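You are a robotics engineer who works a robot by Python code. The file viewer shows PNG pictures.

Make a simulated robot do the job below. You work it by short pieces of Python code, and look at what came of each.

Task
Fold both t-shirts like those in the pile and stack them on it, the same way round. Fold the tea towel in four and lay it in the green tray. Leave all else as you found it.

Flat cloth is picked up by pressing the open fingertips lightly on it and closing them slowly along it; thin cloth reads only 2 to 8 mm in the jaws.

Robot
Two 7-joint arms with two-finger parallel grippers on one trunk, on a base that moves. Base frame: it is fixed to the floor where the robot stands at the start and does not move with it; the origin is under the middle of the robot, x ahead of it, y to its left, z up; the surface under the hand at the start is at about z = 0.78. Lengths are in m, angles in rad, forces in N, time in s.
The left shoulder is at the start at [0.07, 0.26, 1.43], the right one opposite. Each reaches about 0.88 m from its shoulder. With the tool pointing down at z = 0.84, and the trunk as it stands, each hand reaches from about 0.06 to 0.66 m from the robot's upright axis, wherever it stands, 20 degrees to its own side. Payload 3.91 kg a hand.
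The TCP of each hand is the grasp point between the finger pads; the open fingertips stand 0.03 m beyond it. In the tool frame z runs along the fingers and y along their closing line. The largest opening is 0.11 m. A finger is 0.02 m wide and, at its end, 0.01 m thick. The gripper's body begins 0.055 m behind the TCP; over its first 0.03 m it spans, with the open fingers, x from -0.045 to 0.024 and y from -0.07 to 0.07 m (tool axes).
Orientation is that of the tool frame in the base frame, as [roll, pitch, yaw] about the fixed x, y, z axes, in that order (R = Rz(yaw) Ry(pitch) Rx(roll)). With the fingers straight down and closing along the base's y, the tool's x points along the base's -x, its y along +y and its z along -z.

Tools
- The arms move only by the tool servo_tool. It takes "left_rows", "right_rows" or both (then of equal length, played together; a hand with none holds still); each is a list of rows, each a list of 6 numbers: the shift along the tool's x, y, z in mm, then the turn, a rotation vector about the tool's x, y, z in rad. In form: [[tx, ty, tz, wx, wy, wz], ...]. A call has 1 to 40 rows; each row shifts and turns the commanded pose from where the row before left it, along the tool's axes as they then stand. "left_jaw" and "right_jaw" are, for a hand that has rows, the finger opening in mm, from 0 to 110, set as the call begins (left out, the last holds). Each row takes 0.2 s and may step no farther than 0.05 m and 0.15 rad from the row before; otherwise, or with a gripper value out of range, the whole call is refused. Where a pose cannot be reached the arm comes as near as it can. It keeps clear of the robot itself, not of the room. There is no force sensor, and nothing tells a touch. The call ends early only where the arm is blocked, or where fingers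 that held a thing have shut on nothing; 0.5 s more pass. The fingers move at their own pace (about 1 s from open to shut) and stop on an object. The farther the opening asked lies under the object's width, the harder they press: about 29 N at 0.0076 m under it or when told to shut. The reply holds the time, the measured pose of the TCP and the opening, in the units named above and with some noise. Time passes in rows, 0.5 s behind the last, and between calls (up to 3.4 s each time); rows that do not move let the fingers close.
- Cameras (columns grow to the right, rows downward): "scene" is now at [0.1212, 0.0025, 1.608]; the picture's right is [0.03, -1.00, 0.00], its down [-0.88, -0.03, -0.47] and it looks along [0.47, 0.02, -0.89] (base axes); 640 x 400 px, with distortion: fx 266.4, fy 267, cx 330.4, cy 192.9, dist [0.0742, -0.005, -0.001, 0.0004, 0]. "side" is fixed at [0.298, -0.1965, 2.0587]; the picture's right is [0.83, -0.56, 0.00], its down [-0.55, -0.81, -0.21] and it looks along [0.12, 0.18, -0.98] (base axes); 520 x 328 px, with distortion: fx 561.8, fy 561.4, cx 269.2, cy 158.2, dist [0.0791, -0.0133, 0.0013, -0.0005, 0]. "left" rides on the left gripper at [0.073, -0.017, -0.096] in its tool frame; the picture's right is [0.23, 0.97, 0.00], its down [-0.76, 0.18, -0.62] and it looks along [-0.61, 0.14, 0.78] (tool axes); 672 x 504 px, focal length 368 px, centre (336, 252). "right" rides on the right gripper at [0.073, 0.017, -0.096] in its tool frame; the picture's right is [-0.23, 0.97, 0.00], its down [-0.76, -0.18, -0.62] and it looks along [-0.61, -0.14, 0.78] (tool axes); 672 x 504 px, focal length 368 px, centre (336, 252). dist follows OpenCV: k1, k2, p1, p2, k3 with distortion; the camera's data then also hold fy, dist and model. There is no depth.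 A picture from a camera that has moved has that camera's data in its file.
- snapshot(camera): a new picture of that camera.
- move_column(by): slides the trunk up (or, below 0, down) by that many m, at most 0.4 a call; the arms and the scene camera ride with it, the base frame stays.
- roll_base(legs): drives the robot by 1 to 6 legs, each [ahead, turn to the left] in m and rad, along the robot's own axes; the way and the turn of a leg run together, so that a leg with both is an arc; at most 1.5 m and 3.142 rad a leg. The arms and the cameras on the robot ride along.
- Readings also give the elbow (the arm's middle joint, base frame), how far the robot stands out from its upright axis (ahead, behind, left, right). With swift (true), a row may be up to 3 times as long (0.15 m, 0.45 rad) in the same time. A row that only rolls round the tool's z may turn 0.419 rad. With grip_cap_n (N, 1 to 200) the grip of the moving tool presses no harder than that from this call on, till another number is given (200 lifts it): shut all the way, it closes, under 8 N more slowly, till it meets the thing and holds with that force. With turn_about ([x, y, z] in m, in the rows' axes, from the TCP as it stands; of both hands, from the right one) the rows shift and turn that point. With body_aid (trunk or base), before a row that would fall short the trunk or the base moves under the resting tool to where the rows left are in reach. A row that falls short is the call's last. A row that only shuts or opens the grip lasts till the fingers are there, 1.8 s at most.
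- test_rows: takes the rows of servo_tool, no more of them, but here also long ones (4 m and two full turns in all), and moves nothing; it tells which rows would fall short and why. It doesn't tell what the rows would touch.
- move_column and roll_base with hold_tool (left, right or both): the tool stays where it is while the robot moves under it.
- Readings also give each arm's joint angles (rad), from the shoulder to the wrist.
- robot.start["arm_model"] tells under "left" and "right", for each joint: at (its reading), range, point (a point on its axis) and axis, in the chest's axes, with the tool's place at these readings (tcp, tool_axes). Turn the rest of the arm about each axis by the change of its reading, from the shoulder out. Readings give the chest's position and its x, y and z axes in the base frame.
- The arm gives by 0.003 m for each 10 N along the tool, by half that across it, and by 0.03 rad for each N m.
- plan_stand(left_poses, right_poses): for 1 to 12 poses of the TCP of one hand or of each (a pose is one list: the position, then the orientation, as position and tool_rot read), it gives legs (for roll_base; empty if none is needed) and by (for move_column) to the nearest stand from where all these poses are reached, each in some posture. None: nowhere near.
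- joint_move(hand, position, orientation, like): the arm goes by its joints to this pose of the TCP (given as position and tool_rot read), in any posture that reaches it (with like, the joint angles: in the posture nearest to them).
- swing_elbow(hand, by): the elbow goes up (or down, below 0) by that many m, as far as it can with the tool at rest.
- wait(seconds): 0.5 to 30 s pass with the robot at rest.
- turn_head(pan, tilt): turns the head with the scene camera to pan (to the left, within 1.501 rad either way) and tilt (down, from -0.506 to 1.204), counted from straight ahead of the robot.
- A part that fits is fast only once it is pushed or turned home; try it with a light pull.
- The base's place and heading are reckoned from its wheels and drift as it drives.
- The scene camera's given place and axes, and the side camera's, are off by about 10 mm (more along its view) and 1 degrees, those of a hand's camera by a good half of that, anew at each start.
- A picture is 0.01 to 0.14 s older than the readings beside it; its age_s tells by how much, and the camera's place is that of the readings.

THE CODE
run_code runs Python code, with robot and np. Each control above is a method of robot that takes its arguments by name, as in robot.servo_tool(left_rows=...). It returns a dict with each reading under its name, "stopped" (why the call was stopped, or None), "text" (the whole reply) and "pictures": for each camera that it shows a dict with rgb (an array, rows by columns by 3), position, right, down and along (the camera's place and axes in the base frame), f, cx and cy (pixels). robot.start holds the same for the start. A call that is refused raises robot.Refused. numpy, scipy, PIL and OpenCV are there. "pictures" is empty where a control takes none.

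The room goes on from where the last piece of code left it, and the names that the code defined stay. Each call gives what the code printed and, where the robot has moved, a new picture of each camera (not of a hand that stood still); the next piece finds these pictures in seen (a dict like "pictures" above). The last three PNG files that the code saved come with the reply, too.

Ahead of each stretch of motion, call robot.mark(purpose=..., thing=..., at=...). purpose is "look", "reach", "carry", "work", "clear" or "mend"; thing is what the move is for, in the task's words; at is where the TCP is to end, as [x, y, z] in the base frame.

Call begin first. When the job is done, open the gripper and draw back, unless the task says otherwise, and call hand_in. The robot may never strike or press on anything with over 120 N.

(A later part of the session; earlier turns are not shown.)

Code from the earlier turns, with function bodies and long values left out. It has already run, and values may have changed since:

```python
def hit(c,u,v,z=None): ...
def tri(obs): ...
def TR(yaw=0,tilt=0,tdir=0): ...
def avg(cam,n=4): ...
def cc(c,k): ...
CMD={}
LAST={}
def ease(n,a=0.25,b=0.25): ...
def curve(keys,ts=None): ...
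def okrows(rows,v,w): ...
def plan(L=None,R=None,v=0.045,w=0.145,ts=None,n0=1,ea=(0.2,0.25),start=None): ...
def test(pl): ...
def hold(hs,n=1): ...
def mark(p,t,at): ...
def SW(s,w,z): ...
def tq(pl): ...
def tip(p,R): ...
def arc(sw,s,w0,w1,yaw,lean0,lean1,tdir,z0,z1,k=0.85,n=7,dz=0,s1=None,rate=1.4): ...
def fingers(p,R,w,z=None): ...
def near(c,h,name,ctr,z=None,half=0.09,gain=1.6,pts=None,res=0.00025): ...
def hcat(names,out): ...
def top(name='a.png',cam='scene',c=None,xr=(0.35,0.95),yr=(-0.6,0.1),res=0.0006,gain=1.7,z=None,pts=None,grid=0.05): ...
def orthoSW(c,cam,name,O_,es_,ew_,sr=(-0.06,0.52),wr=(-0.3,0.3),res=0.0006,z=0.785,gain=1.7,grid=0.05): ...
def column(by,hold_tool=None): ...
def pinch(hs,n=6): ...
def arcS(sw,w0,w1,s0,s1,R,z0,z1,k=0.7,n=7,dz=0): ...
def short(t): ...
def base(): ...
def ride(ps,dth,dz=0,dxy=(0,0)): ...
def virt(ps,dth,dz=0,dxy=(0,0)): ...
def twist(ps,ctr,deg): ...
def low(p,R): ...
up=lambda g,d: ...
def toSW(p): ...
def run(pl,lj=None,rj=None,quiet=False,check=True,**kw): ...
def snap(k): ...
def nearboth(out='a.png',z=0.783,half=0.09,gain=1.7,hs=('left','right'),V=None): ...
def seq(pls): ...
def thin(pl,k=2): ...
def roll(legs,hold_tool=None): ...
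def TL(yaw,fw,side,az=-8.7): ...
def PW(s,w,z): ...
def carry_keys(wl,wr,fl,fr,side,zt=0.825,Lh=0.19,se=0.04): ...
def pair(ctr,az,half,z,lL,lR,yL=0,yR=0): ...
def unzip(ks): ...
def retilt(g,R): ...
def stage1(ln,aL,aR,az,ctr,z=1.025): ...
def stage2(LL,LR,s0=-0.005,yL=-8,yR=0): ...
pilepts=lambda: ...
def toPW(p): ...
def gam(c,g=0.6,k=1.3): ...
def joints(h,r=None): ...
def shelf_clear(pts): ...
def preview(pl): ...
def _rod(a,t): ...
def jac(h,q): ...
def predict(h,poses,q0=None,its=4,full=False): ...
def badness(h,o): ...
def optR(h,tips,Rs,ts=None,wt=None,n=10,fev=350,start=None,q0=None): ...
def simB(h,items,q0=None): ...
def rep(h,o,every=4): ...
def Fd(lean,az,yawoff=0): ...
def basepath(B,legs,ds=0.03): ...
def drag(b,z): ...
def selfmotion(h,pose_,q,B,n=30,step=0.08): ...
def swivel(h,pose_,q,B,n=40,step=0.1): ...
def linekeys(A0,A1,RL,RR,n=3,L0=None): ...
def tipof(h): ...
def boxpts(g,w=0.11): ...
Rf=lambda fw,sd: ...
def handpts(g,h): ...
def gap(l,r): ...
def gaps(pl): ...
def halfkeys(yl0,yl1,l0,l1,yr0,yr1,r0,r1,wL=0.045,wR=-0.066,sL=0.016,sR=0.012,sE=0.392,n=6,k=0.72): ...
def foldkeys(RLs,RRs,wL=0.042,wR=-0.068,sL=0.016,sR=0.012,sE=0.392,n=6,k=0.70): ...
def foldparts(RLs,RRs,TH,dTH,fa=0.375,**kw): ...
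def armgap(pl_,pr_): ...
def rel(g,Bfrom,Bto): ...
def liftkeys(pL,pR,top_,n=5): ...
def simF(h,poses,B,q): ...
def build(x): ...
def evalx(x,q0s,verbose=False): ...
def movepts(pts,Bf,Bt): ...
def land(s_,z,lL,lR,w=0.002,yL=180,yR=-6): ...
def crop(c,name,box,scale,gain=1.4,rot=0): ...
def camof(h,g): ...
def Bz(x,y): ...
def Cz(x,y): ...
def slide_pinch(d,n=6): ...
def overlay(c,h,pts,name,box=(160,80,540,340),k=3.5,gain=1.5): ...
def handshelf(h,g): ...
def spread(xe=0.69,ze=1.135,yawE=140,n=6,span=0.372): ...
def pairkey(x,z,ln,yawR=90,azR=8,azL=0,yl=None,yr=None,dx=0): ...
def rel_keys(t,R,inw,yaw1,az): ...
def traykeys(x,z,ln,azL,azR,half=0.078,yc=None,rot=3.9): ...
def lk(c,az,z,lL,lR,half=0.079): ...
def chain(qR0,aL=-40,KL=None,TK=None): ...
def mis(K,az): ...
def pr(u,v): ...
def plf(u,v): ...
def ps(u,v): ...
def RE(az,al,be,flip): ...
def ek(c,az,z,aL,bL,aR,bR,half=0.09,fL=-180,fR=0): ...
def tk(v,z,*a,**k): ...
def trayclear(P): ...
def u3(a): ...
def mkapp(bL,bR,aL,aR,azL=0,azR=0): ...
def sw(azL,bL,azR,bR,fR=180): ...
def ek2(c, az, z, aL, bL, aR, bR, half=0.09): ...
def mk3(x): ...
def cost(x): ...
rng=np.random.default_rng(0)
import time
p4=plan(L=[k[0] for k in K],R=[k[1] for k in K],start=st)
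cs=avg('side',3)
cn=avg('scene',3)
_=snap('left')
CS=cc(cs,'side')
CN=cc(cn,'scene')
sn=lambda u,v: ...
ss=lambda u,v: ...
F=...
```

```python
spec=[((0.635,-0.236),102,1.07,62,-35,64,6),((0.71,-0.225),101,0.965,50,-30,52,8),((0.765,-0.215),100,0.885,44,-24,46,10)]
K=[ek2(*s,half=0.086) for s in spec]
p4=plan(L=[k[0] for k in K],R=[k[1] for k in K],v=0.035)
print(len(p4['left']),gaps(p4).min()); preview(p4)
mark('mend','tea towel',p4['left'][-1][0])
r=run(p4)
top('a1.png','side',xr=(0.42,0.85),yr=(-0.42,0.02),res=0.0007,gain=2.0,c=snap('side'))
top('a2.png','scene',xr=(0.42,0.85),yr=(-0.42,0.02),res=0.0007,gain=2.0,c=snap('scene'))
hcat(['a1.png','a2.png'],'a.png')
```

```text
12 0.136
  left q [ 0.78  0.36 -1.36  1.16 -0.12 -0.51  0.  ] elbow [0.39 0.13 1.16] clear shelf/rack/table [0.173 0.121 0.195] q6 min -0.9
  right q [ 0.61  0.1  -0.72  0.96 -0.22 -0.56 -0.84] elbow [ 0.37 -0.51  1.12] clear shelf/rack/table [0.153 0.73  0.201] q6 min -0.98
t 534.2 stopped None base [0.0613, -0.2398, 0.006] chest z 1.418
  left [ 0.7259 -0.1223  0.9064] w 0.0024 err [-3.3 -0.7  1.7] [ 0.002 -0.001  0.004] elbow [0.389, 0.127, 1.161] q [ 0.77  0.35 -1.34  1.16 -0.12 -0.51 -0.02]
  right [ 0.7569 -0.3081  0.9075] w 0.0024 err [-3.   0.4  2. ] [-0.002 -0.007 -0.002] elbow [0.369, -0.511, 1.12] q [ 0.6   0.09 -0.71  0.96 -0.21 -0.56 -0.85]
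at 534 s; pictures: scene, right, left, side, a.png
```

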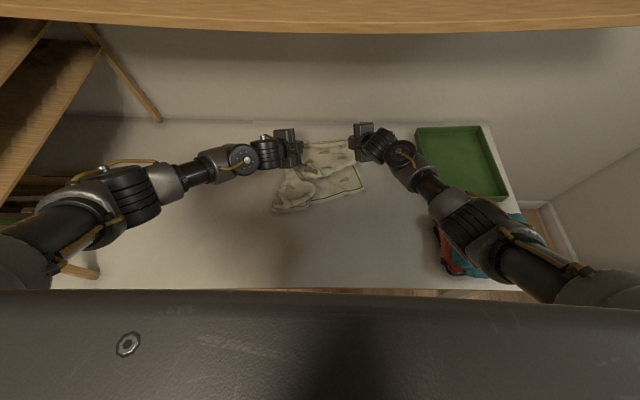

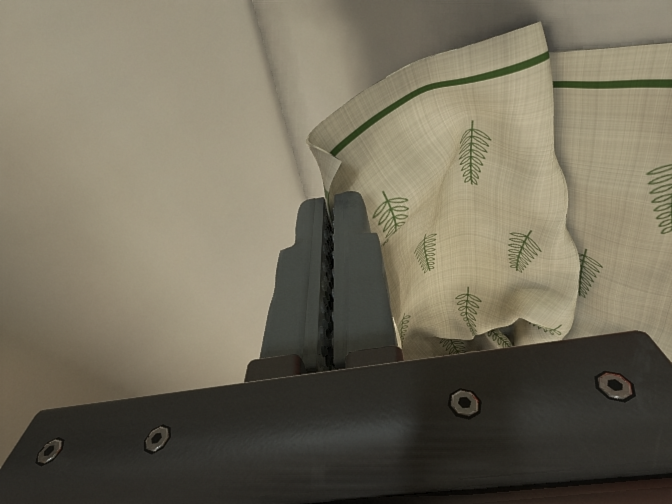

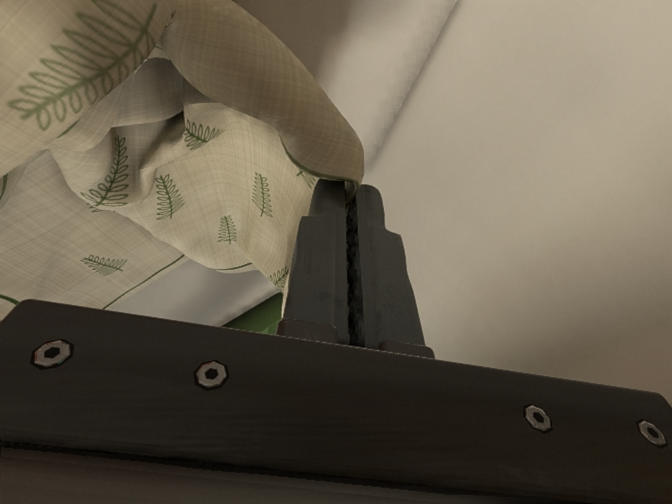

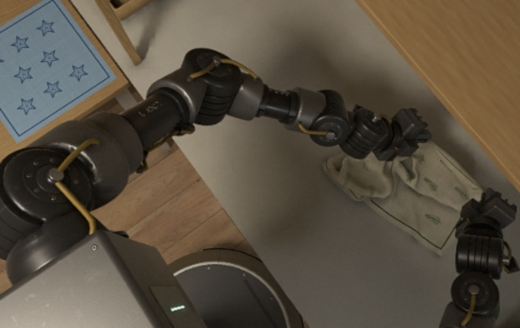

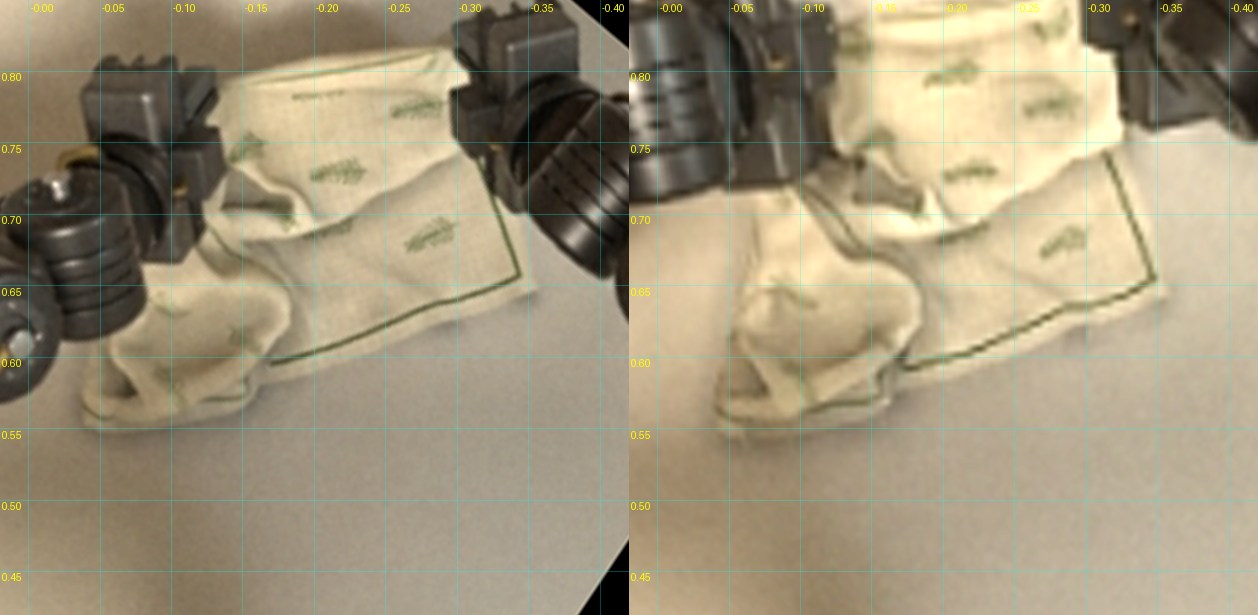

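```python
cs=avg('side',5); cn=avg('scene',5)
top('a1.png','side',xr=(0.52,0.76),yr=(-0.23,0.0),res=0.00036,gain=2.1,c=cs,grid=0.5)
top('a2.png','scene',xr=(0.52,0.76),yr=(-0.23,0.0),res=0.00036,gain=2.1,c=cn,grid=0.5)
hcat(['a1.png','a2.png'],'a.png')
crop(snap('left'),'b.png',(0,0,380,330),2.6,gain=1.9)
```

```text
at 534 s; pictures: a.png, b.png
```

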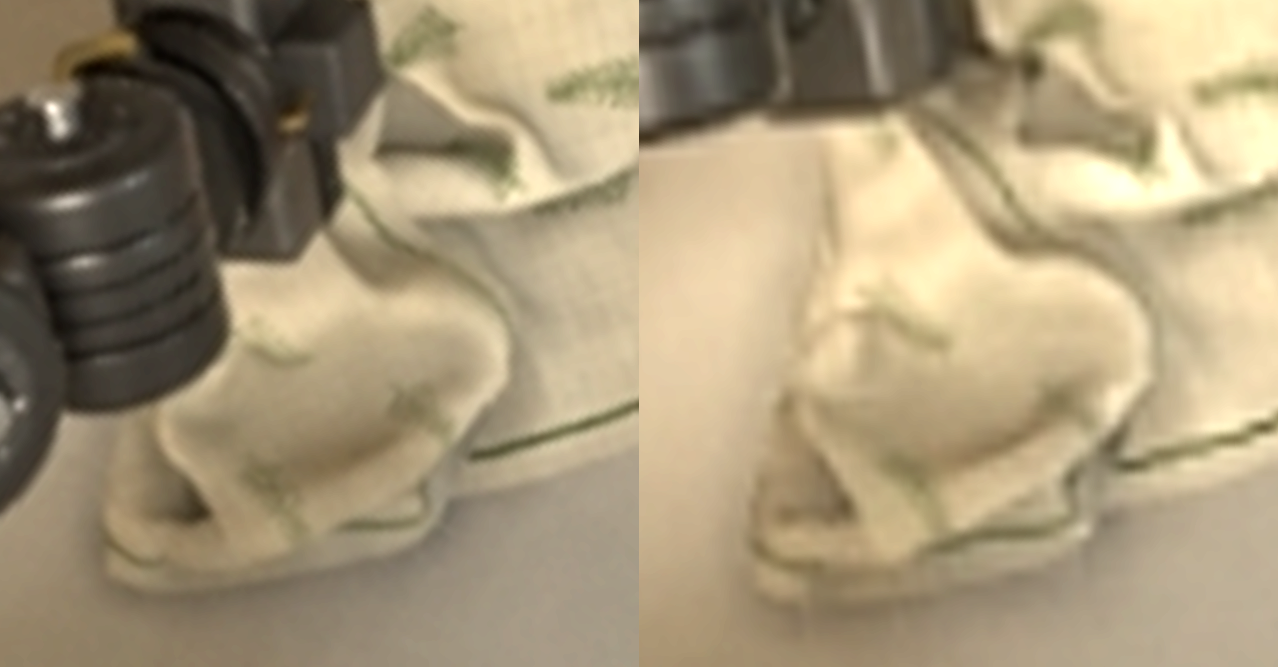

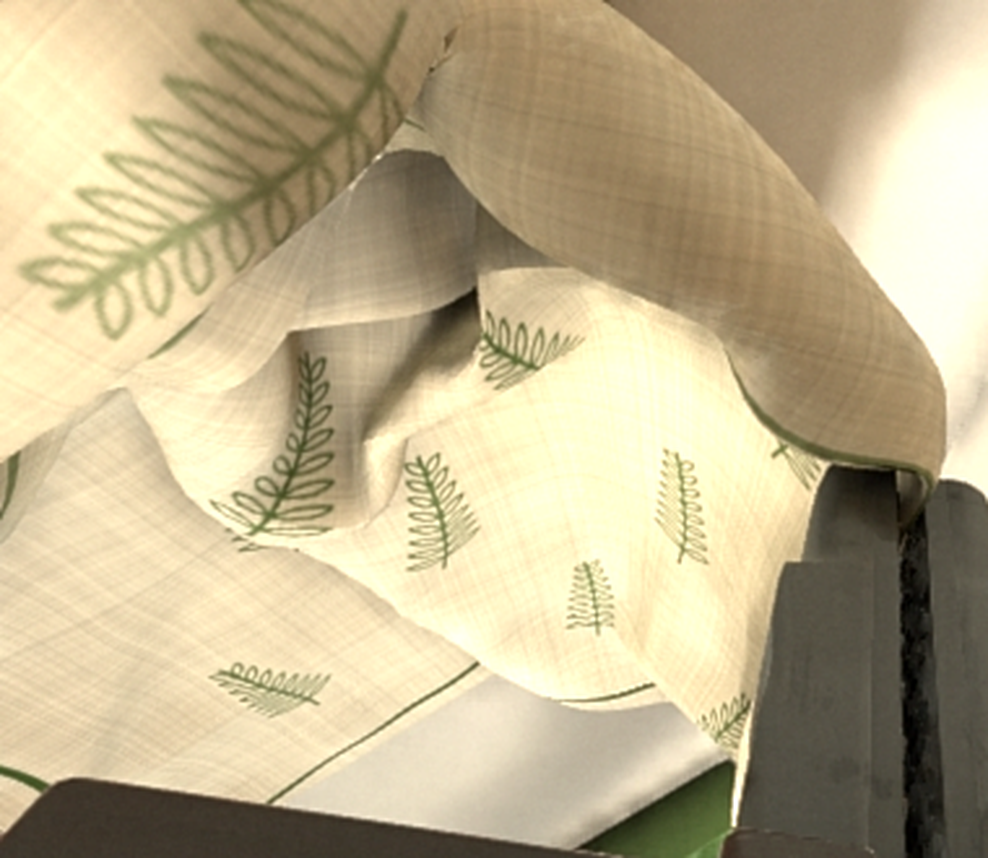

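```python
spec=[((0.79,-0.205),98,0.95,54,-24,56,12),((0.815,-0.195),95,1.0,62,-22,64,14)]
K=[ek2(*s,half=0.086) for s in spec]
p4=plan(L=[k[0] for k in K],R=[k[1] for k in K],v=0.035)
print(len(p4['left']),gaps(p4).min()); preview(p4); print(tq(p4))
mark('mend','tea towel',p4['left'][-1][0])
r=run(p4)
cs=avg('side',3); cn=avg('scene',3)
top('a1.png','side',xr=(0.50,0.85),yr=(-0.32,0.02),res=0.00055,gain=2.0,c=cs)
top('a2.png','scene',xr=(0.50,0.85),yr=(-0.32,0.02),res=0.00055,gain=2.0,c=cn)
hcat(['a1.png','a2.png'],'a.png')
```

```text
5 0.137
  left q [ 0.88  0.44 -1.39  1.27  0.09 -0.49 -0.21] elbow [0.41 0.16 1.2 ] clear shelf/rack/table [0.132 0.191 0.205] q6 min -0.52
  right q [ 0.62  0.11 -0.75  1.13  0.01 -0.49 -0.92] elbow [ 0.37 -0.52  1.12] clear shelf/rack/table [0.161 0.716 0.209] q6 min -0.55
every row is in reach
t 535.7 stopped None base [0.0613, -0.2398, 0.006] chest z 1.418
  left [ 0.7789 -0.1006  1.0152] w 0.0024 err [-3.2 -0.3  2.1] [-0.004 -0.003  0.001] elbow [0.402, 0.16, 1.192] q [ 0.86  0.44 -1.36  1.3   0.09 -0.5  -0.22]
  right [ 0.7938 -0.2903  1.0154] w 0.0024 err [-3.3 -0.1  2.6] [ 0.    -0.001  0.003] elbow [0.372, -0.519, 1.123] q [ 0.62  0.12 -0.75  1.16  0.01 -0.51 -0.92]
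at 536 s; pictures: scene, right, left, side, a.png
```

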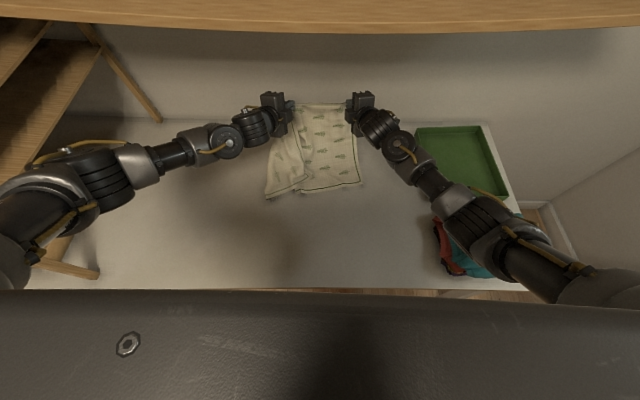

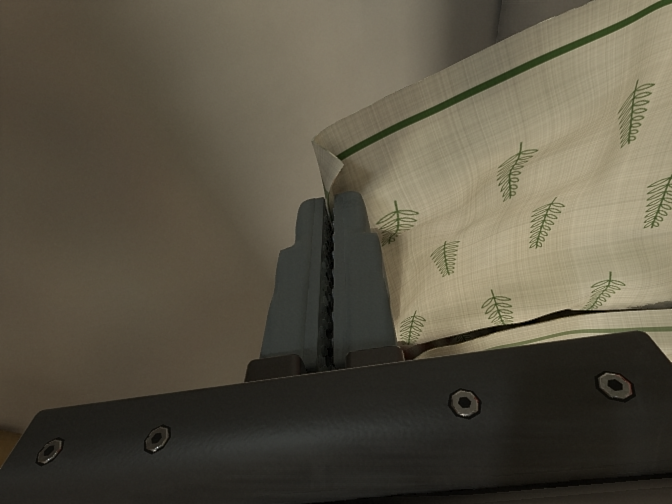

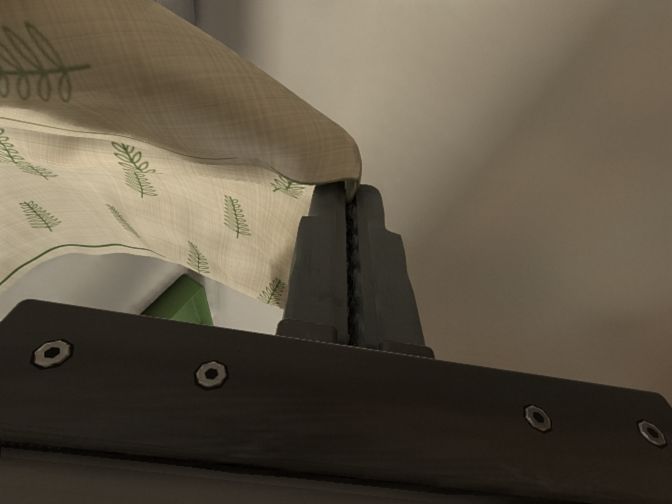

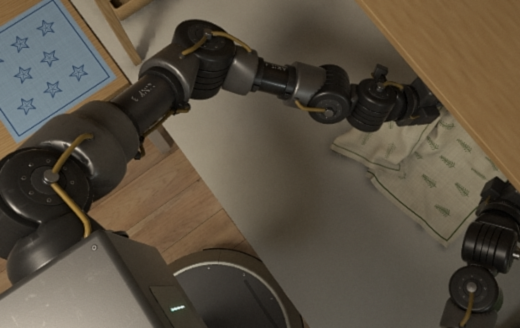

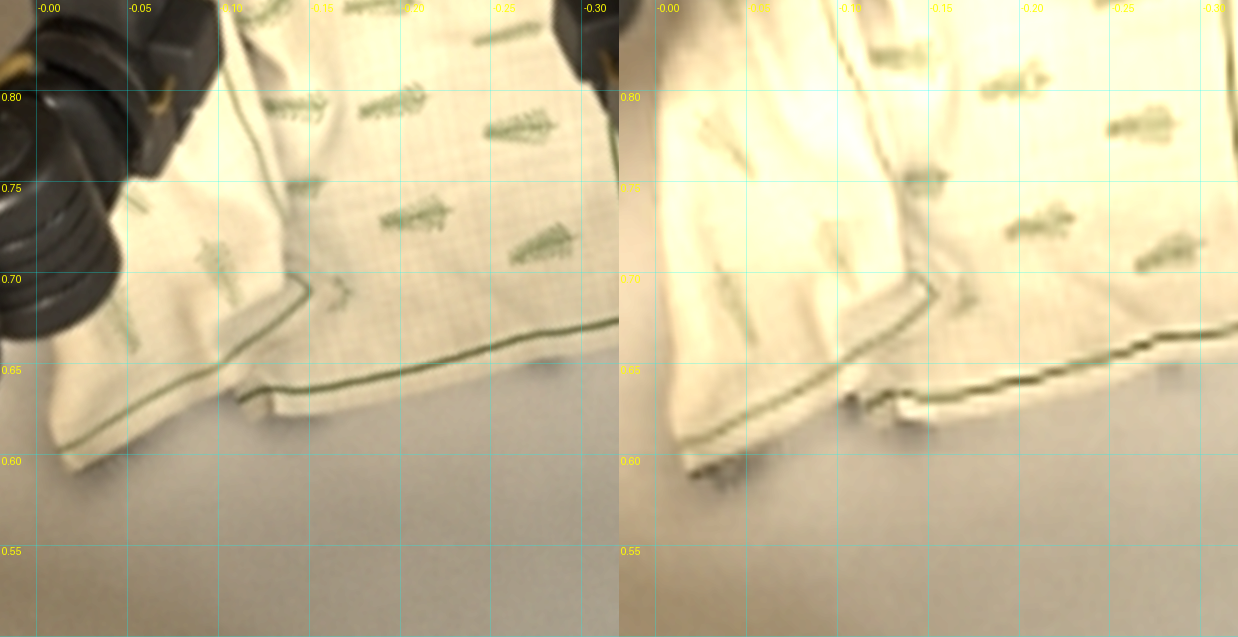

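```python
B1=(*base(),1.418)
L0=CMD['left']
for az,be in ((15,22),(25,22),(35,20)):
    gL=tip((0.685,-0.135,0.85),RE(az,10,be+4,0))
    L=[(L0[0]-0.02*L0[1][:,2]+[0,0.005,0.004],L0[1]),tip((0.73,-0.08,0.95),TR(-45,42,-22)),gL]
    pl=plan(L=L,ts=[0,0.2,0.55,1])
    fin=low((0.69,-0.14,0.784),RE(az,0,be,0))
    print(az,be,len(pl['left']),round(min(gap(g,CMD['right']) for g in pl['left']),3))
    o=predict('left',pl['left']+curve([pl['left'][-1],fin])(np.linspace(0.2,1,5))); rep('left',o,6)
```

```text
15 22 26 0.086
   l 0 [ 0.87  0.44 -1.36  1.28  0.08 -0.49 -0.22] elb [0.4  0.16 1.19] wr [ 0.62 -0.04  1.1 ] clr [0.13 0.19 0.26] e 0.0
   l 6 [ 0.85  0.5  -1.33  1.41  0.05 -0.57 -0.18] elb [0.39 0.18 1.2 ] wr [ 0.6  -0.03  1.11] clr [0.13 0.17 0.28] e 0.001
   l 12 [ 0.69  0.46 -0.92  1.44 -0.51 -0.75  0.63] elb [0.36 0.17 1.16] wr [ 0.59 -0.03  1.12] clr [0.12 0.18 0.28] e 0.0
   l 18 [ 0.53  0.28 -0.75  1.35 -0.44 -1.    1.06] elb [0.34 0.11 1.11] wr [ 0.58 -0.08  1.08] clr [0.17 0.24 0.24] e 0.0
   l 24 [ 0.5   0.11 -0.7   1.18 -0.27 -1.08  1.23] elb [0.33 0.05 1.1 ] wr [ 0.58 -0.13  1.05] clr [0.2  0.3  0.21] e 0.0
   l 30 [ 0.67 -0.07 -0.81  0.61 -0.18 -0.93  1.17] elb [ 0.38 -0.02  1.14] wr [ 0.62 -0.16  0.99] clr [0.21 0.35 0.16] e 0.0
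25 22 26 0.08
   l 0 [ 0.87  0.44 -1.36  1.28  0.08 -0.49 -0.22] elb [0.4  0.16 1.19] wr [ 0.62 -0.04  1.1 ] clr [0.13 0.19 0.26] e 0.0
   l 6 [ 0.85  0.5  -1.33  1.41  0.05 -0.57 -0.18] elb [0.39 0.18 1.2 ] wr [ 0.6  -0.03  1.11] clr [0.13 0.17 0.28] e 0.001
   l 12 [ 0.69  0.46 -0.92  1.44 -0.51 -0.75  0.63] elb [0.36 0.17 1.16] wr [ 0.59 -0.03  1.12] clr [0.12 0.18 0.28] e 0.0
   l 18 [ 0.52  0.26 -0.78  1.36 -0.32 -1.05  1.07] elb [0.33 0.1  1.11] wr [ 0.58 -0.09  1.08] clr [0.18 0.24 0.24] e 0.0
   l 24 [ 0.5   0.08 -0.75  1.17 -0.09 -1.15  1.27] elb [0.33 0.03 1.1 ] wr [ 0.58 -0.14  1.05] clr [0.21 0.31 0.21] e 0.0
   l 30 [ 0.69 -0.12 -0.79  0.53 -0.07 -0.96  1.23] elb [ 0.38 -0.04  1.14] wr [ 0.62 -0.17  0.99] clr [0.2  0.35 0.16] e 0.0
35 20 28 0.073
   l 0 [ 0.87  0.44 -1.36  1.28  0.08 -0.49 -0.22] elb [0.4  0.16 1.19] wr [ 0.62 -0.04  1.1 ] clr [0.13 0.19 0.26] e 0.0
   l 6 [ 0.86  0.5  -1.36  1.39  0.08 -0.55 -0.22] elb [0.39 0.18 1.2 ] wr [ 0.6  -0.03  1.11] clr [0.13 0.17 0.27] e 0.0
   l 12 [ 0.71  0.48 -0.99  1.46 -0.42 -0.75  0.51] elb [0.37 0.18 1.17] wr [ 0.59 -0.03  1.12] clr [0.12 0.17 0.28] e 0.0
   l 18 [ 0.55  0.3  -0.79  1.4  -0.36 -1.04  1.01] elb [0.34 0.12 1.11] wr [ 0.58 -0.08  1.09] clr [0.16 0.23 0.25] e 0.0
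   l 24 [ 0.51  0.06 -0.76  1.16 -0.03 -1.21  1.31] elb [0.34 0.03 1.1 ] wr [ 0.59 -0.15  1.05] clr [0.2  0.32 0.22] e 0.0
   l 30 [ 0.61 -0.07 -0.74  0.79 -0.02 -1.13  1.33] elb [ 0.36 -0.02  1.12] wr [ 0.62 -0.17  1.02] clr [0.21 0.35 0.18] e 0.002
   l 32 [ 0.76 -0.2  -0.72  0.32 -0.03 -0.94  1.31] elb [ 0.4  -0.07  1.17] wr [ 0.64 -0.18  0.99] clr [0.18 0.36 0.16] e 0.001
at 536 s; pictures: none, as the robot has not moved
```

```python
gL=tip((0.68,-0.13,0.865),RE(22,10,26,0))
L=[(L0[0]-0.012*L0[1][:,2]+[0,0.004,0.002],L0[1]),tip((0.73,-0.075,0.955),TR(-40,42,-22)),gL]
pl=plan(L=L,ts=[0,0.14,0.55,1]); print(len(pl['left'])); preview(pl)
mark('mend','tea towel',gL[0])
r=run(pl,lj=46,grip_cap_n=200)
cl=snap('left')
near(cl,'left','a.png',(0.69,-0.15),z=0.787,gain=1.8,half=0.1,res=0.00022)
```

```text
24
  left q [ 0.49  0.11 -0.72  1.25 -0.2  -1.18  1.31] elbow [0.33 0.05 1.09] clear shelf/rack/table [0.112 0.17  0.225] q6 min -1.18
t 541.7 stopped None base [0.0613, -0.2398, 0.006] chest z 1.4177
  left [ 0.6636 -0.1306  0.8935] w 0.0459 err [-2.5 -0.   1.9] [-0.001 -0.007 -0.001] elbow [0.326, 0.049, 1.094] q [ 0.48  0.12 -0.73  1.27 -0.2  -1.19  1.32]
  right [ 0.7939 -0.2903  1.015 ] w 0.0024 err [-3.2 -0.1  2.2] [-0.003 -0.003  0.003] elbow [0.372, -0.519, 1.122] q [ 0.62  0.12 -0.76  1.16  0.01 -0.51 -0.92]
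at 542 s; pictures: scene, left, side, a.png
```

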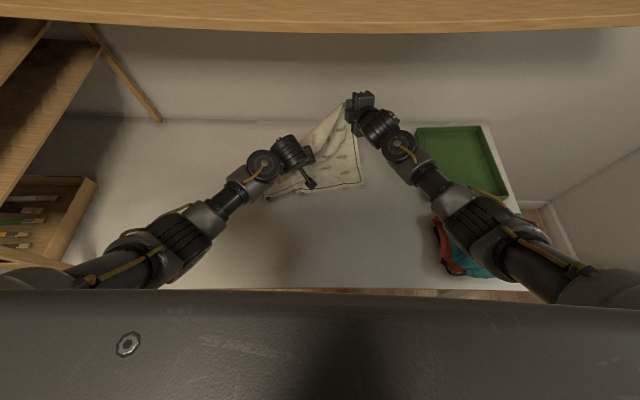

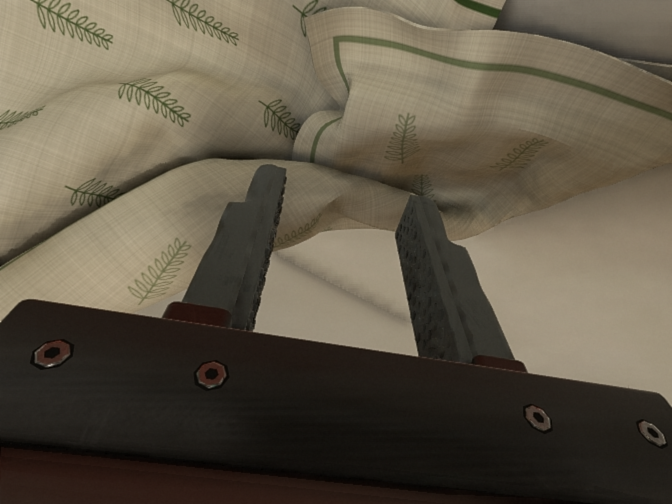

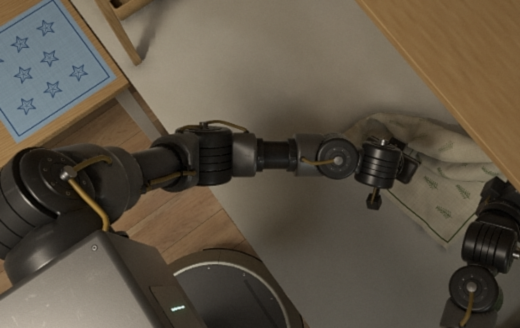

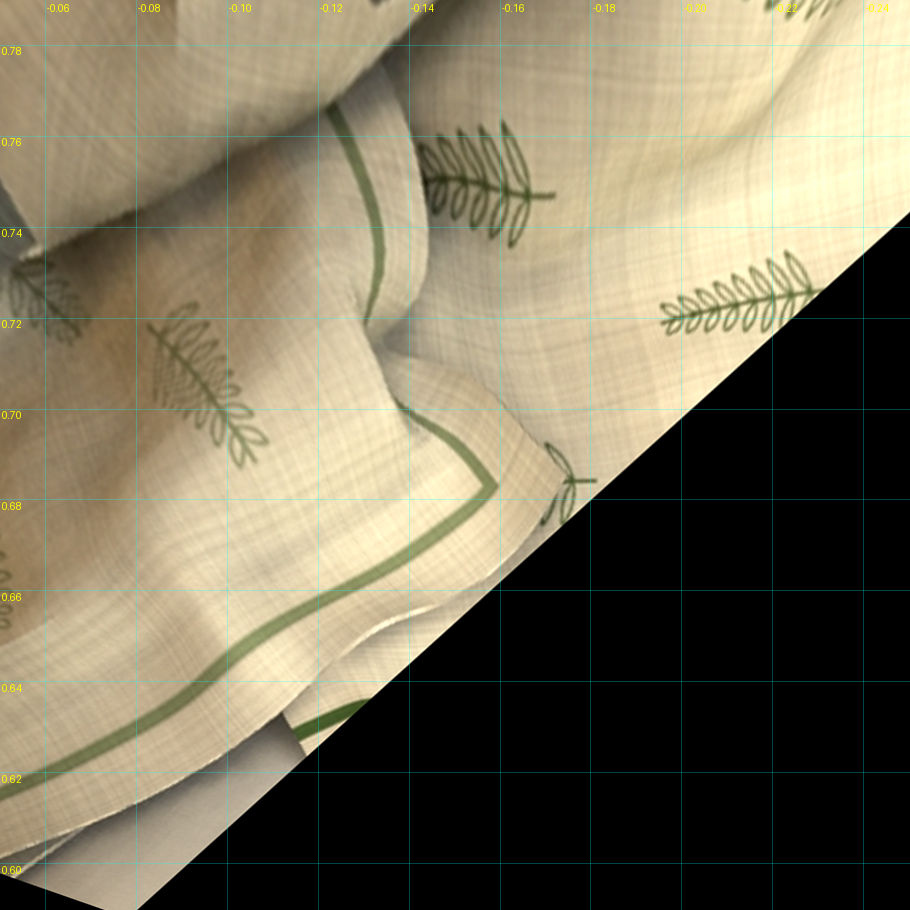

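```python
mark('mend','tea towel',CMD['left'][0])
r=roll([[0.11,0]],hold_tool='both')
cl=snap('left')
near(cl,'left','a.png',(0.69,-0.15),z=0.787,gain=1.8,half=0.1,res=0.00022)
```

```text
t 545.0 stopped None base [0.1756, -0.2394, 0.012] chest z 1.4171
  left [ 0.6667 -0.1302  0.8928] w 0.0459 err [0. 0. 0.] [0. 0. 0.] elbow [0.375, 0.101, 1.07] q [ 0.31  0.26 -0.89  1.65 -0.11 -1.35  1.43]
  right [ 0.7969 -0.2896  1.0148] w 0.0024 err [0. 0. 0.] [0. 0. 0.] elbow [0.408, -0.56, 1.079] q [ 0.39  0.23 -0.84  1.6   0.2  -0.7  -1.01]
at 545 s; pictures: scene, right, left, side, a.png
```

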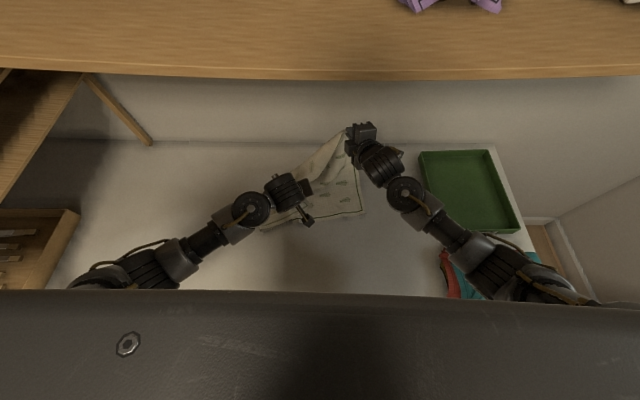

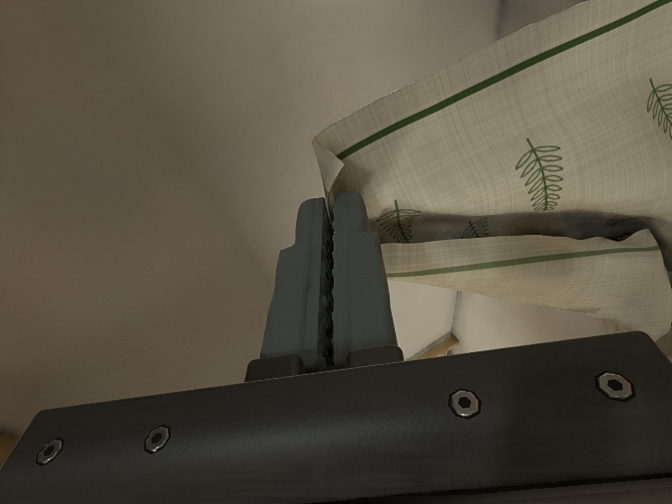

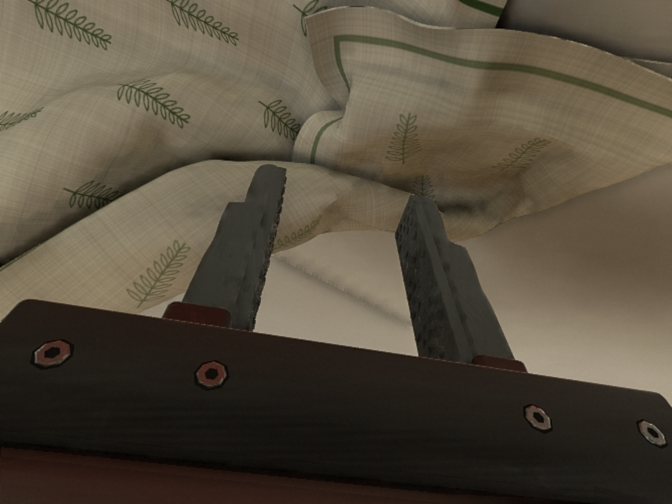

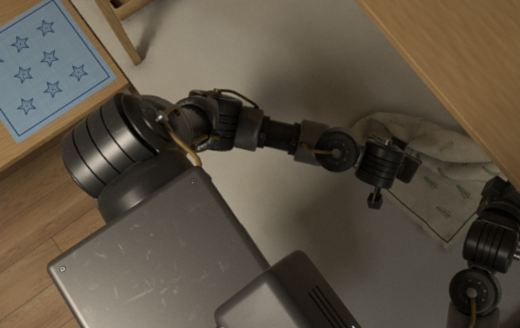

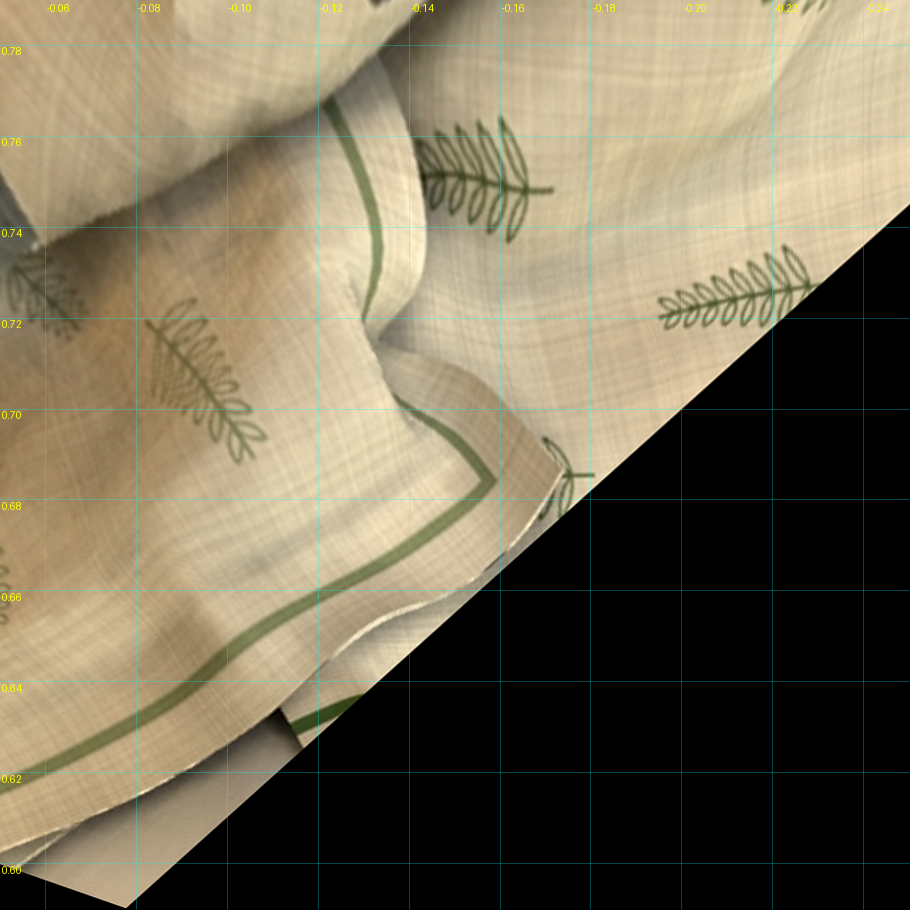

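```python
gL=low((0.684,-0.146,0.7838),RE(30,1,17,0))
pl=plan(L=[(gL[0]+[0,0,0.025],gL[1]),gL],ts=[0,0.62,1],n0=7); preview(pl)
mark('mend','tea towel',gL[0])
r=run(pl,lj=50)
cl=snap('left'); crop(cl,'a.png',(180,40,540,340),2.8,gain=2.0)
```

```text
left q [ 0.38  0.06 -0.81  1.18 -0.13 -1.32  1.42] elbow [0.4  0.02 1.07] clear shelf/rack/table [0.199 0.256 0.162] q6 min -1.4
t 546.6 stopped None base [0.1756, -0.2394, 0.012] chest z 1.4172
  left [ 0.684  -0.1453  0.8169] w 0.05 err [-0.4 -0.2  1.5] [0.001 0.    0.002] elbow [0.403, 0.023, 1.073] q [ 0.38  0.05 -0.8   1.19 -0.11 -1.32  1.4 ]
  right [ 0.7963 -0.2899  1.0152] w 0.0024 err [-0.6 -0.3  0.4] [0. 0. 0.] elbow [0.408, -0.56, 1.079] q [ 0.39  0.24 -0.84  1.6   0.2  -0.7  -1.01]
at 547 s; pictures: scene, left, side, a.png
```

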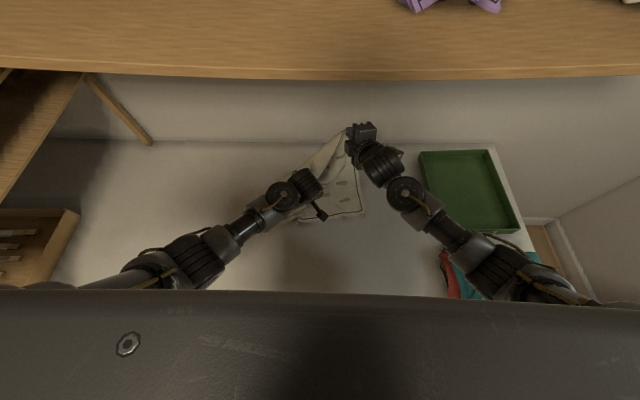

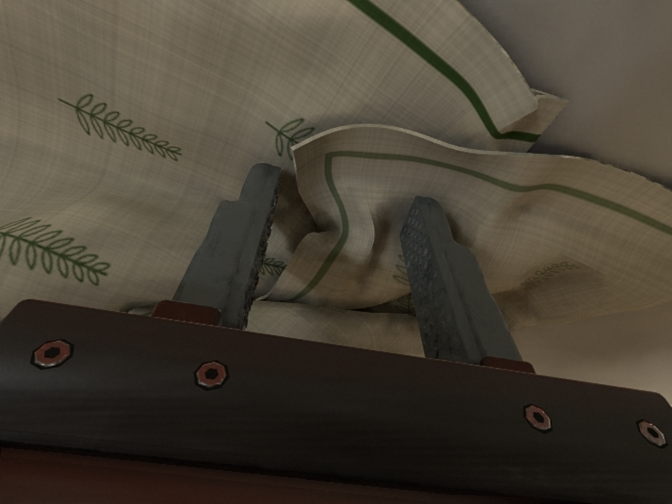

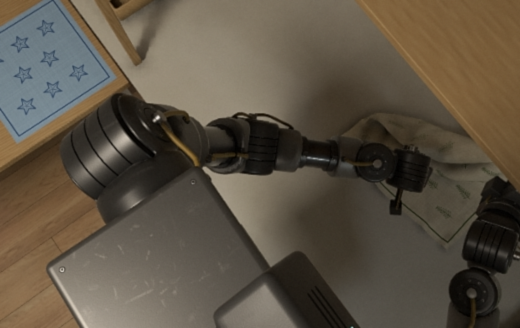

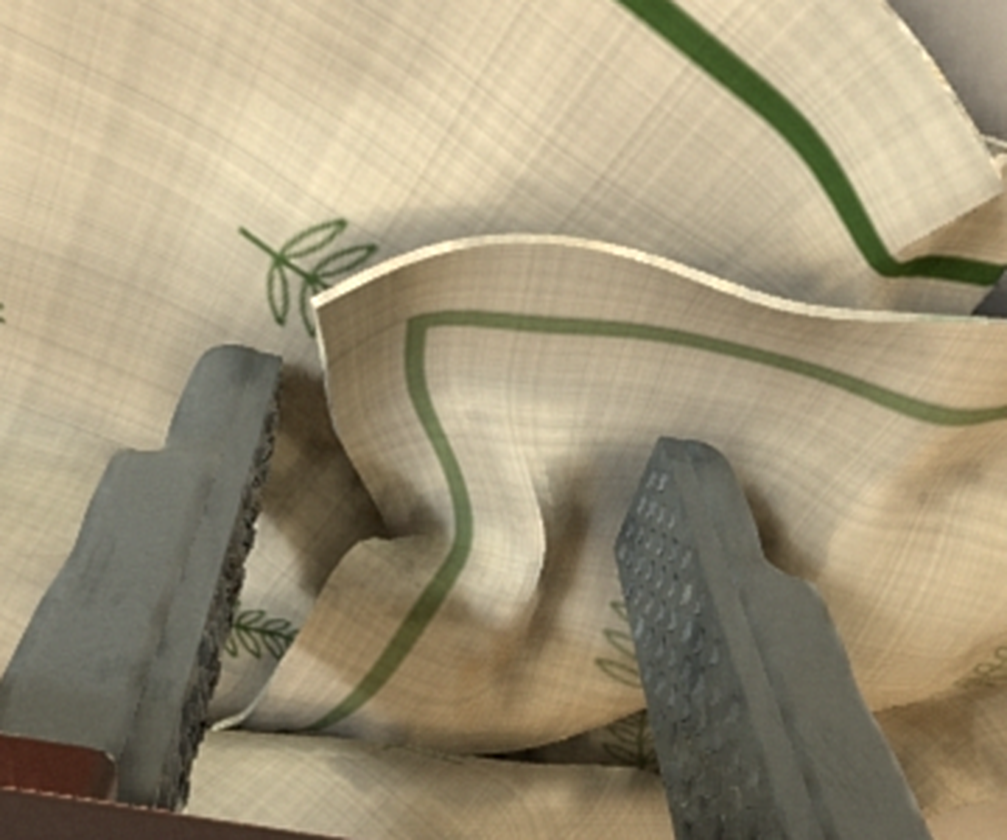

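```python
r=slide_pinch({'left':list(0.004*u3(120))},n=9)
cl=snap('left'); crop(cl,'a.png',(180,40,540,340),2.8,gain=2.0)
```

```text
slow [0.0029]
t 552.7 stopped None base [0.1756, -0.2394, 0.012] chest z 1.4171
  left [ 0.6824 -0.1423  0.8167] w 0.0027 err [-0.  -0.6  1.3] [-0.001 -0.001  0.003] elbow [0.401, 0.026, 1.072] q [ 0.37  0.06 -0.8   1.2  -0.11 -1.32  1.39]
  right [ 0.7963 -0.2899  1.0151] w 0.0024 err [-0.6 -0.3  0.3] [0. 0. 0.] elbow [0.408, -0.56, 1.079] q [ 0.39  0.24 -0.84  1.6   0.2  -0.7  -1.01]
at 553 s; pictures: scene, left, side, a.png
```

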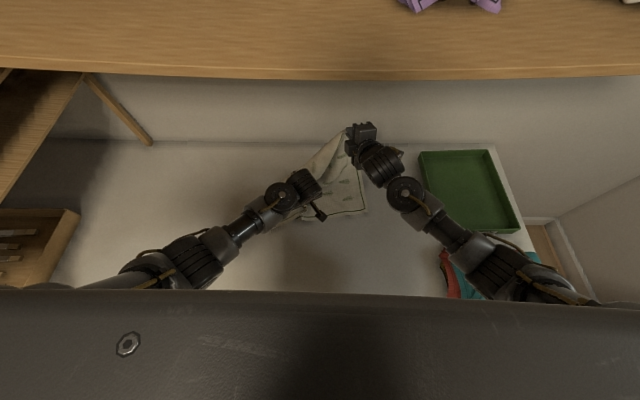

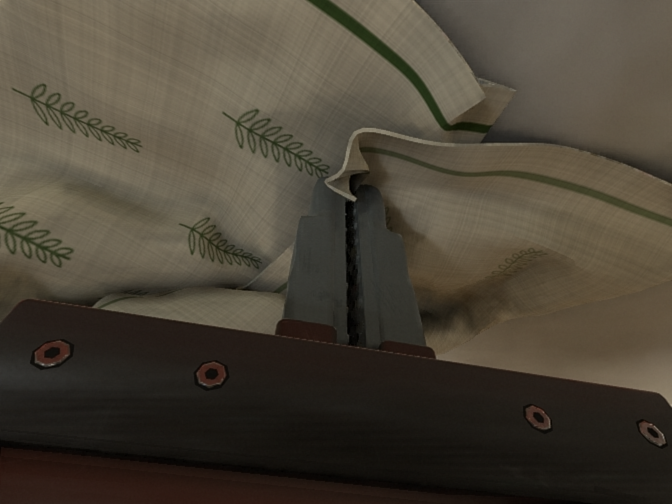

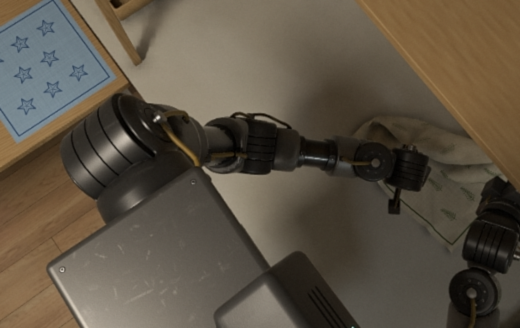

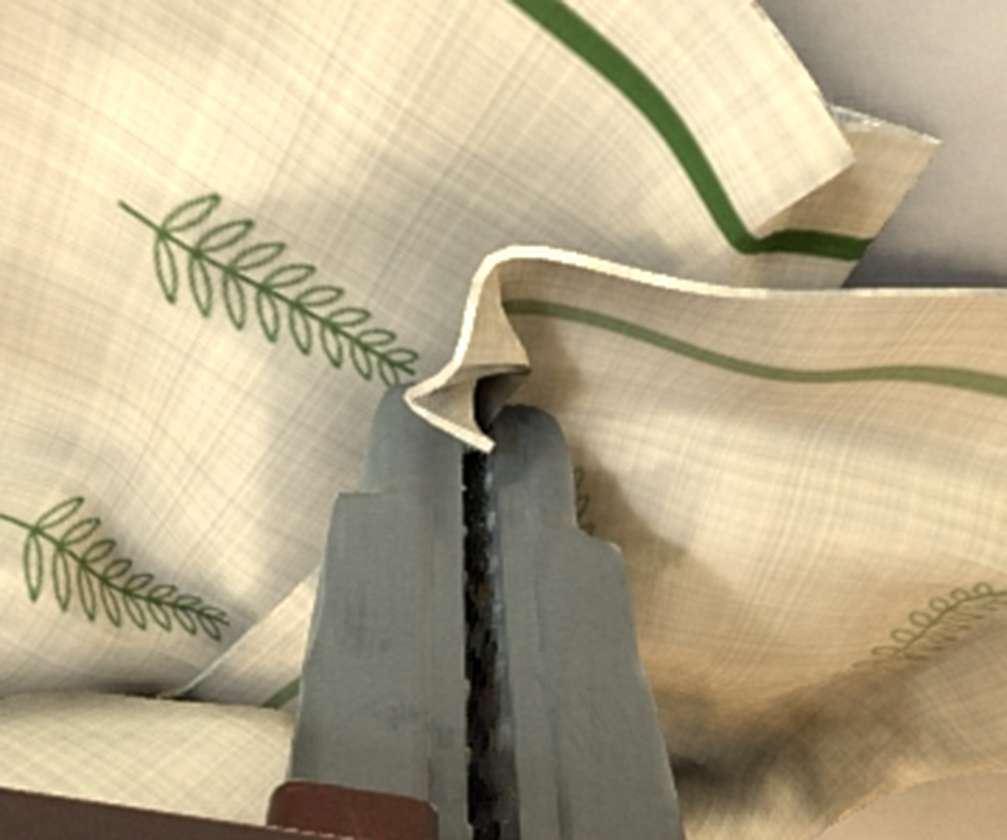

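```python
print(tipof('left'),tipof('right'))
hL,hR=ek((0.735,-0.235),90,1.165,80,-18,80,8,half=0.21)
L=[tip((0.69,-0.125,0.86),TR(8,30,-5)),tip((0.705,-0.07,1.0),TR(-45,54,-15)),hL]
R=[tip((0.805,-0.305,1.02),RE(94,66,12,0)),tip((0.77,-0.375,1.08),RE(92,72,10,0)),hR]
p5=plan(L=L,R=R,ts=[0,0.22,0.6,1])
print(len(p5['left']),gaps(p5).min(),[round(min(handshelf(h,g) for g in p5[h]),3) for h in p5])
for h in p5: rep(h,predict(h,p5[h]),4)
print(tq(p5))
```

```text
[ 0.6903 -0.1377  0.7867] [ 0.8223 -0.28    1.0021]
25 0.069 [np.float64(0.055), np.float64(0.055)]
   l 0 [ 0.37  0.07 -0.8   1.21 -0.11 -1.32  1.39] elb [0.4  0.03 1.07] wr [ 0.63 -0.17  1.  ] clr [0.23 0.32 0.16] e 0.0
   l 4 [ 0.34  0.21 -0.87  1.48 -0.16 -1.28  1.33] elb [0.38 0.08 1.07] wr [ 0.6  -0.14  1.03] clr [0.22 0.27 0.19] e 0.0
   l 8 [ 0.47  0.47 -1.16  1.79 -0.08 -1.22  1.17] elb [0.41 0.17 1.11] wr [ 0.56 -0.1   1.07] clr [0.18 0.18 0.24] e 0.0
   l 12 [ 0.78  0.7  -1.67  2.    0.39 -1.11  0.71] elb [0.46 0.24 1.2 ] wr [ 0.54 -0.04  1.12] clr [0.12 0.11 0.28] e 0.0
   l 16 [ 0.83  0.76 -1.81  2.14  0.98 -1.   -0.25] elb [0.45 0.26 1.21] wr [ 0.52 -0.01  1.16] clr [0.11 0.09 0.29] e 0.0
   l 20 [ 0.89  0.86 -1.82  2.22  1.05 -0.8  -0.76] elb [0.45 0.29 1.24] wr [0.52 0.03 1.19] clr [0.09 0.06 0.32] e 0.0
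   l 24 [ 0.95  0.91 -1.84  2.24  1.   -0.73 -0.85] elb [0.44 0.31 1.26] wr [0.53 0.04 1.2 ] clr [0.08 0.04 0.33] e 0.0
   r 0 [ 0.39  0.24 -0.84  1.6   0.2  -0.7  -1.01] elb [ 0.41 -0.56  1.08] wr [ 0.64 -0.35  1.1 ] clr [0.16 0.72 0.24] e 0.002
   r 4 [ 0.36  0.26 -0.85  1.67  0.28 -0.73 -1.06] elb [ 0.4  -0.57  1.08] wr [ 0.62 -0.36  1.1 ] clr [0.15 0.72 0.24] e 0.0
   r 8 [ 0.31  0.32 -0.85  1.8   0.39 -0.76 -1.13] elb [ 0.38 -0.59  1.07] wr [ 0.6  -0.38  1.12] clr [0.14 0.74 0.23] e 0.0
   r 12 [ 0.26  0.4  -0.83  1.96  0.48 -0.79 -1.21] elb [ 0.36 -0.62  1.08] wr [ 0.57 -0.41  1.14] clr [0.12 0.77 0.24] e 0.0
   r 16 [ 0.21  0.47 -0.8   2.11  0.58 -0.81 -1.3 ] elb [ 0.34 -0.65  1.08] wr [ 0.55 -0.44  1.17] clr [0.11 0.8  0.24] e 0.0
   r 20 [ 0.17  0.52 -0.75  2.24  0.65 -0.82 -1.38] elb [ 0.33 -0.67  1.09] wr [ 0.53 -0.47  1.19] clr [0.1  0.83 0.25] e 0.0
   r 24 [ 0.16  0.54 -0.73  2.28  0.67 -0.83 -1.41] elb [ 0.33 -0.67  1.09] wr [ 0.52 -0.48  1.2 ] clr [0.09 0.84 0.25] e 0.0
every row is in reach
at 553 s; pictures: scene, side
```

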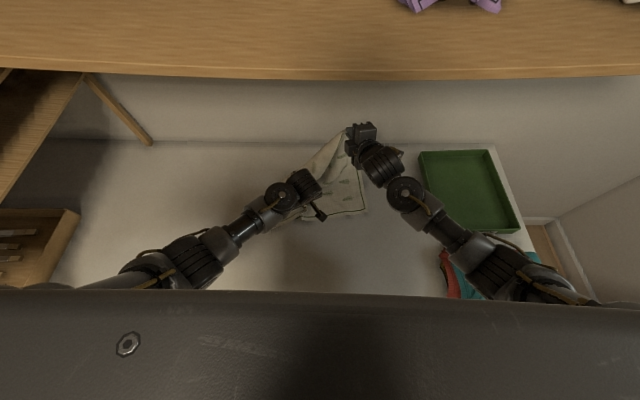

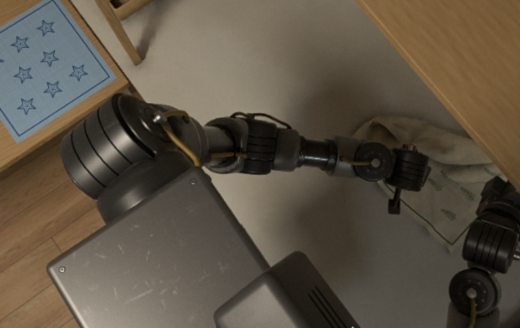

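```python
q0L=LAST['left_joint angles']; B2=(*base(),1.4171)
def mkL(x): return [tip((0.69,-0.125,0.86),TR(8,x[0],x[1])),tip((0.705,-0.07,1.0),TR(x[4],x[2],x[3])),ek((0.735,-0.235),90,1.165,80,x[5],80,8,half=0.21)[0]]
def cost(x):
    ps_=curve([CMD['left']]+mkL(x),[0,0.22,0.6,1])(np.linspace(0,1,19)[1:])
    o=simF('left',ps_,B2,q0L); q=np.array([a[0] for a in o]); cl_=np.min([shelf_clear(a[1]) for a in o],0)
    return max(0,0.09-cl_[0])*100+max(0,0.17-cl_[1])*100+sum(a[2] for a in o)*50+max(0,-1.33-q[:,5].min())*30+np.abs(np.diff(q,axis=0)).sum()*0.3+((x[5]+22)/10)**2
x=np.array([30,0,54,-5,-45,-18.]); cb=cost(x); t0=time.time()
while time.time()-t0<20:
    y=x+rng.normal(0,4,6)*(rng.random(6)<0.5); c=cost(y)
    if c<cb: x,cb=y,c
print(np.round(x),cb)
p5=plan(L=mkL(x),R=R,ts=[0,0.22,0.6,1])
print(len(p5['left']),gaps(p5).min(),[round(min(handshelf(h,g) for g in p5[h]),3) for h in p5])
rep('left',predict('left',p5['left']),3)
```

```text
[ 40. -52.  56. -35. -38. -19.] 3.5249830550666688
32 0.07 [np.float64(0.055), np.float64(0.055)]
   l 0 [ 0.37  0.06 -0.79  1.21 -0.11 -1.31  1.39] elb [0.4  0.03 1.07] wr [ 0.63 -0.16  1.  ] clr [0.23 0.32 0.16] e 0.0
   l 3 [ 0.29  0.11 -0.66  1.35 -0.23 -1.23  1.32] elb [0.37 0.05 1.06] wr [ 0.62 -0.13  1.01] clr [0.23 0.3  0.18] e 0.0
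   l 6 [ 0.17  0.12 -0.3   1.5  -0.67 -1.    1.26] elb [0.33 0.06 1.05] wr [ 0.6  -0.06  1.03] clr [0.22 0.28 0.19] e 0.0
   l 9 [ 0.15  0.19 -0.19  1.59 -0.92 -0.79  1.21] elb [0.33 0.09 1.05] wr [ 0.59 -0.01  1.04] clr [0.2  0.25 0.21] e 0.0
   l 12 [ 0.11  0.28 -0.22  1.76 -0.86 -0.77  1.02] elb [0.31 0.12 1.06] wr [0.58 0.   1.08] clr [0.18 0.22 0.22] e 0.0
   l 15 [ 0.09  0.36 -0.23  1.89 -0.79 -0.73  0.8 ] elb [0.3  0.15 1.06] wr [0.56 0.02 1.1 ] clr [0.16 0.19 0.22] e 0.0
   l 18 [ 0.07  0.42 -0.23  2.01 -0.71 -0.72  0.52] elb [0.29 0.17 1.07] wr [0.55 0.03 1.13] clr [0.13 0.17 0.23] e 0.0
   l 21 [ 0.04  0.43 -0.23  2.13 -0.51 -0.81  0.02] elb [0.28 0.17 1.07] wr [0.54 0.03 1.16] clr [0.11 0.17 0.23] e 0.0
   l 24 [ 0.02  0.41 -0.22  2.21 -0.34 -0.79 -0.5 ] elb [0.28 0.17 1.07] wr [0.53 0.03 1.18] clr [0.09 0.18 0.23] e 0.0
   l 27 [ 0.02  0.41 -0.2   2.23 -0.28 -0.73 -0.81] elb [0.28 0.17 1.07] wr [0.53 0.04 1.2 ] clr [0.08 0.18 0.23] e 0.0
   l 30 [ 0.03  0.42 -0.19  2.24 -0.26 -0.69 -0.94] elb [0.28 0.17 1.07] wr [0.53 0.05 1.2 ] clr [0.08 0.17 0.23] e 0.0
   l 31 [ 0.03  0.42 -0.19  2.24 -0.26 -0.69 -0.94] elb [0.28 0.17 1.07] wr [0.53 0.05 1.2 ] clr [0.08 0.17 0.23] e 0.0
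at 553 s; pictures: none, as the robot has not moved
```

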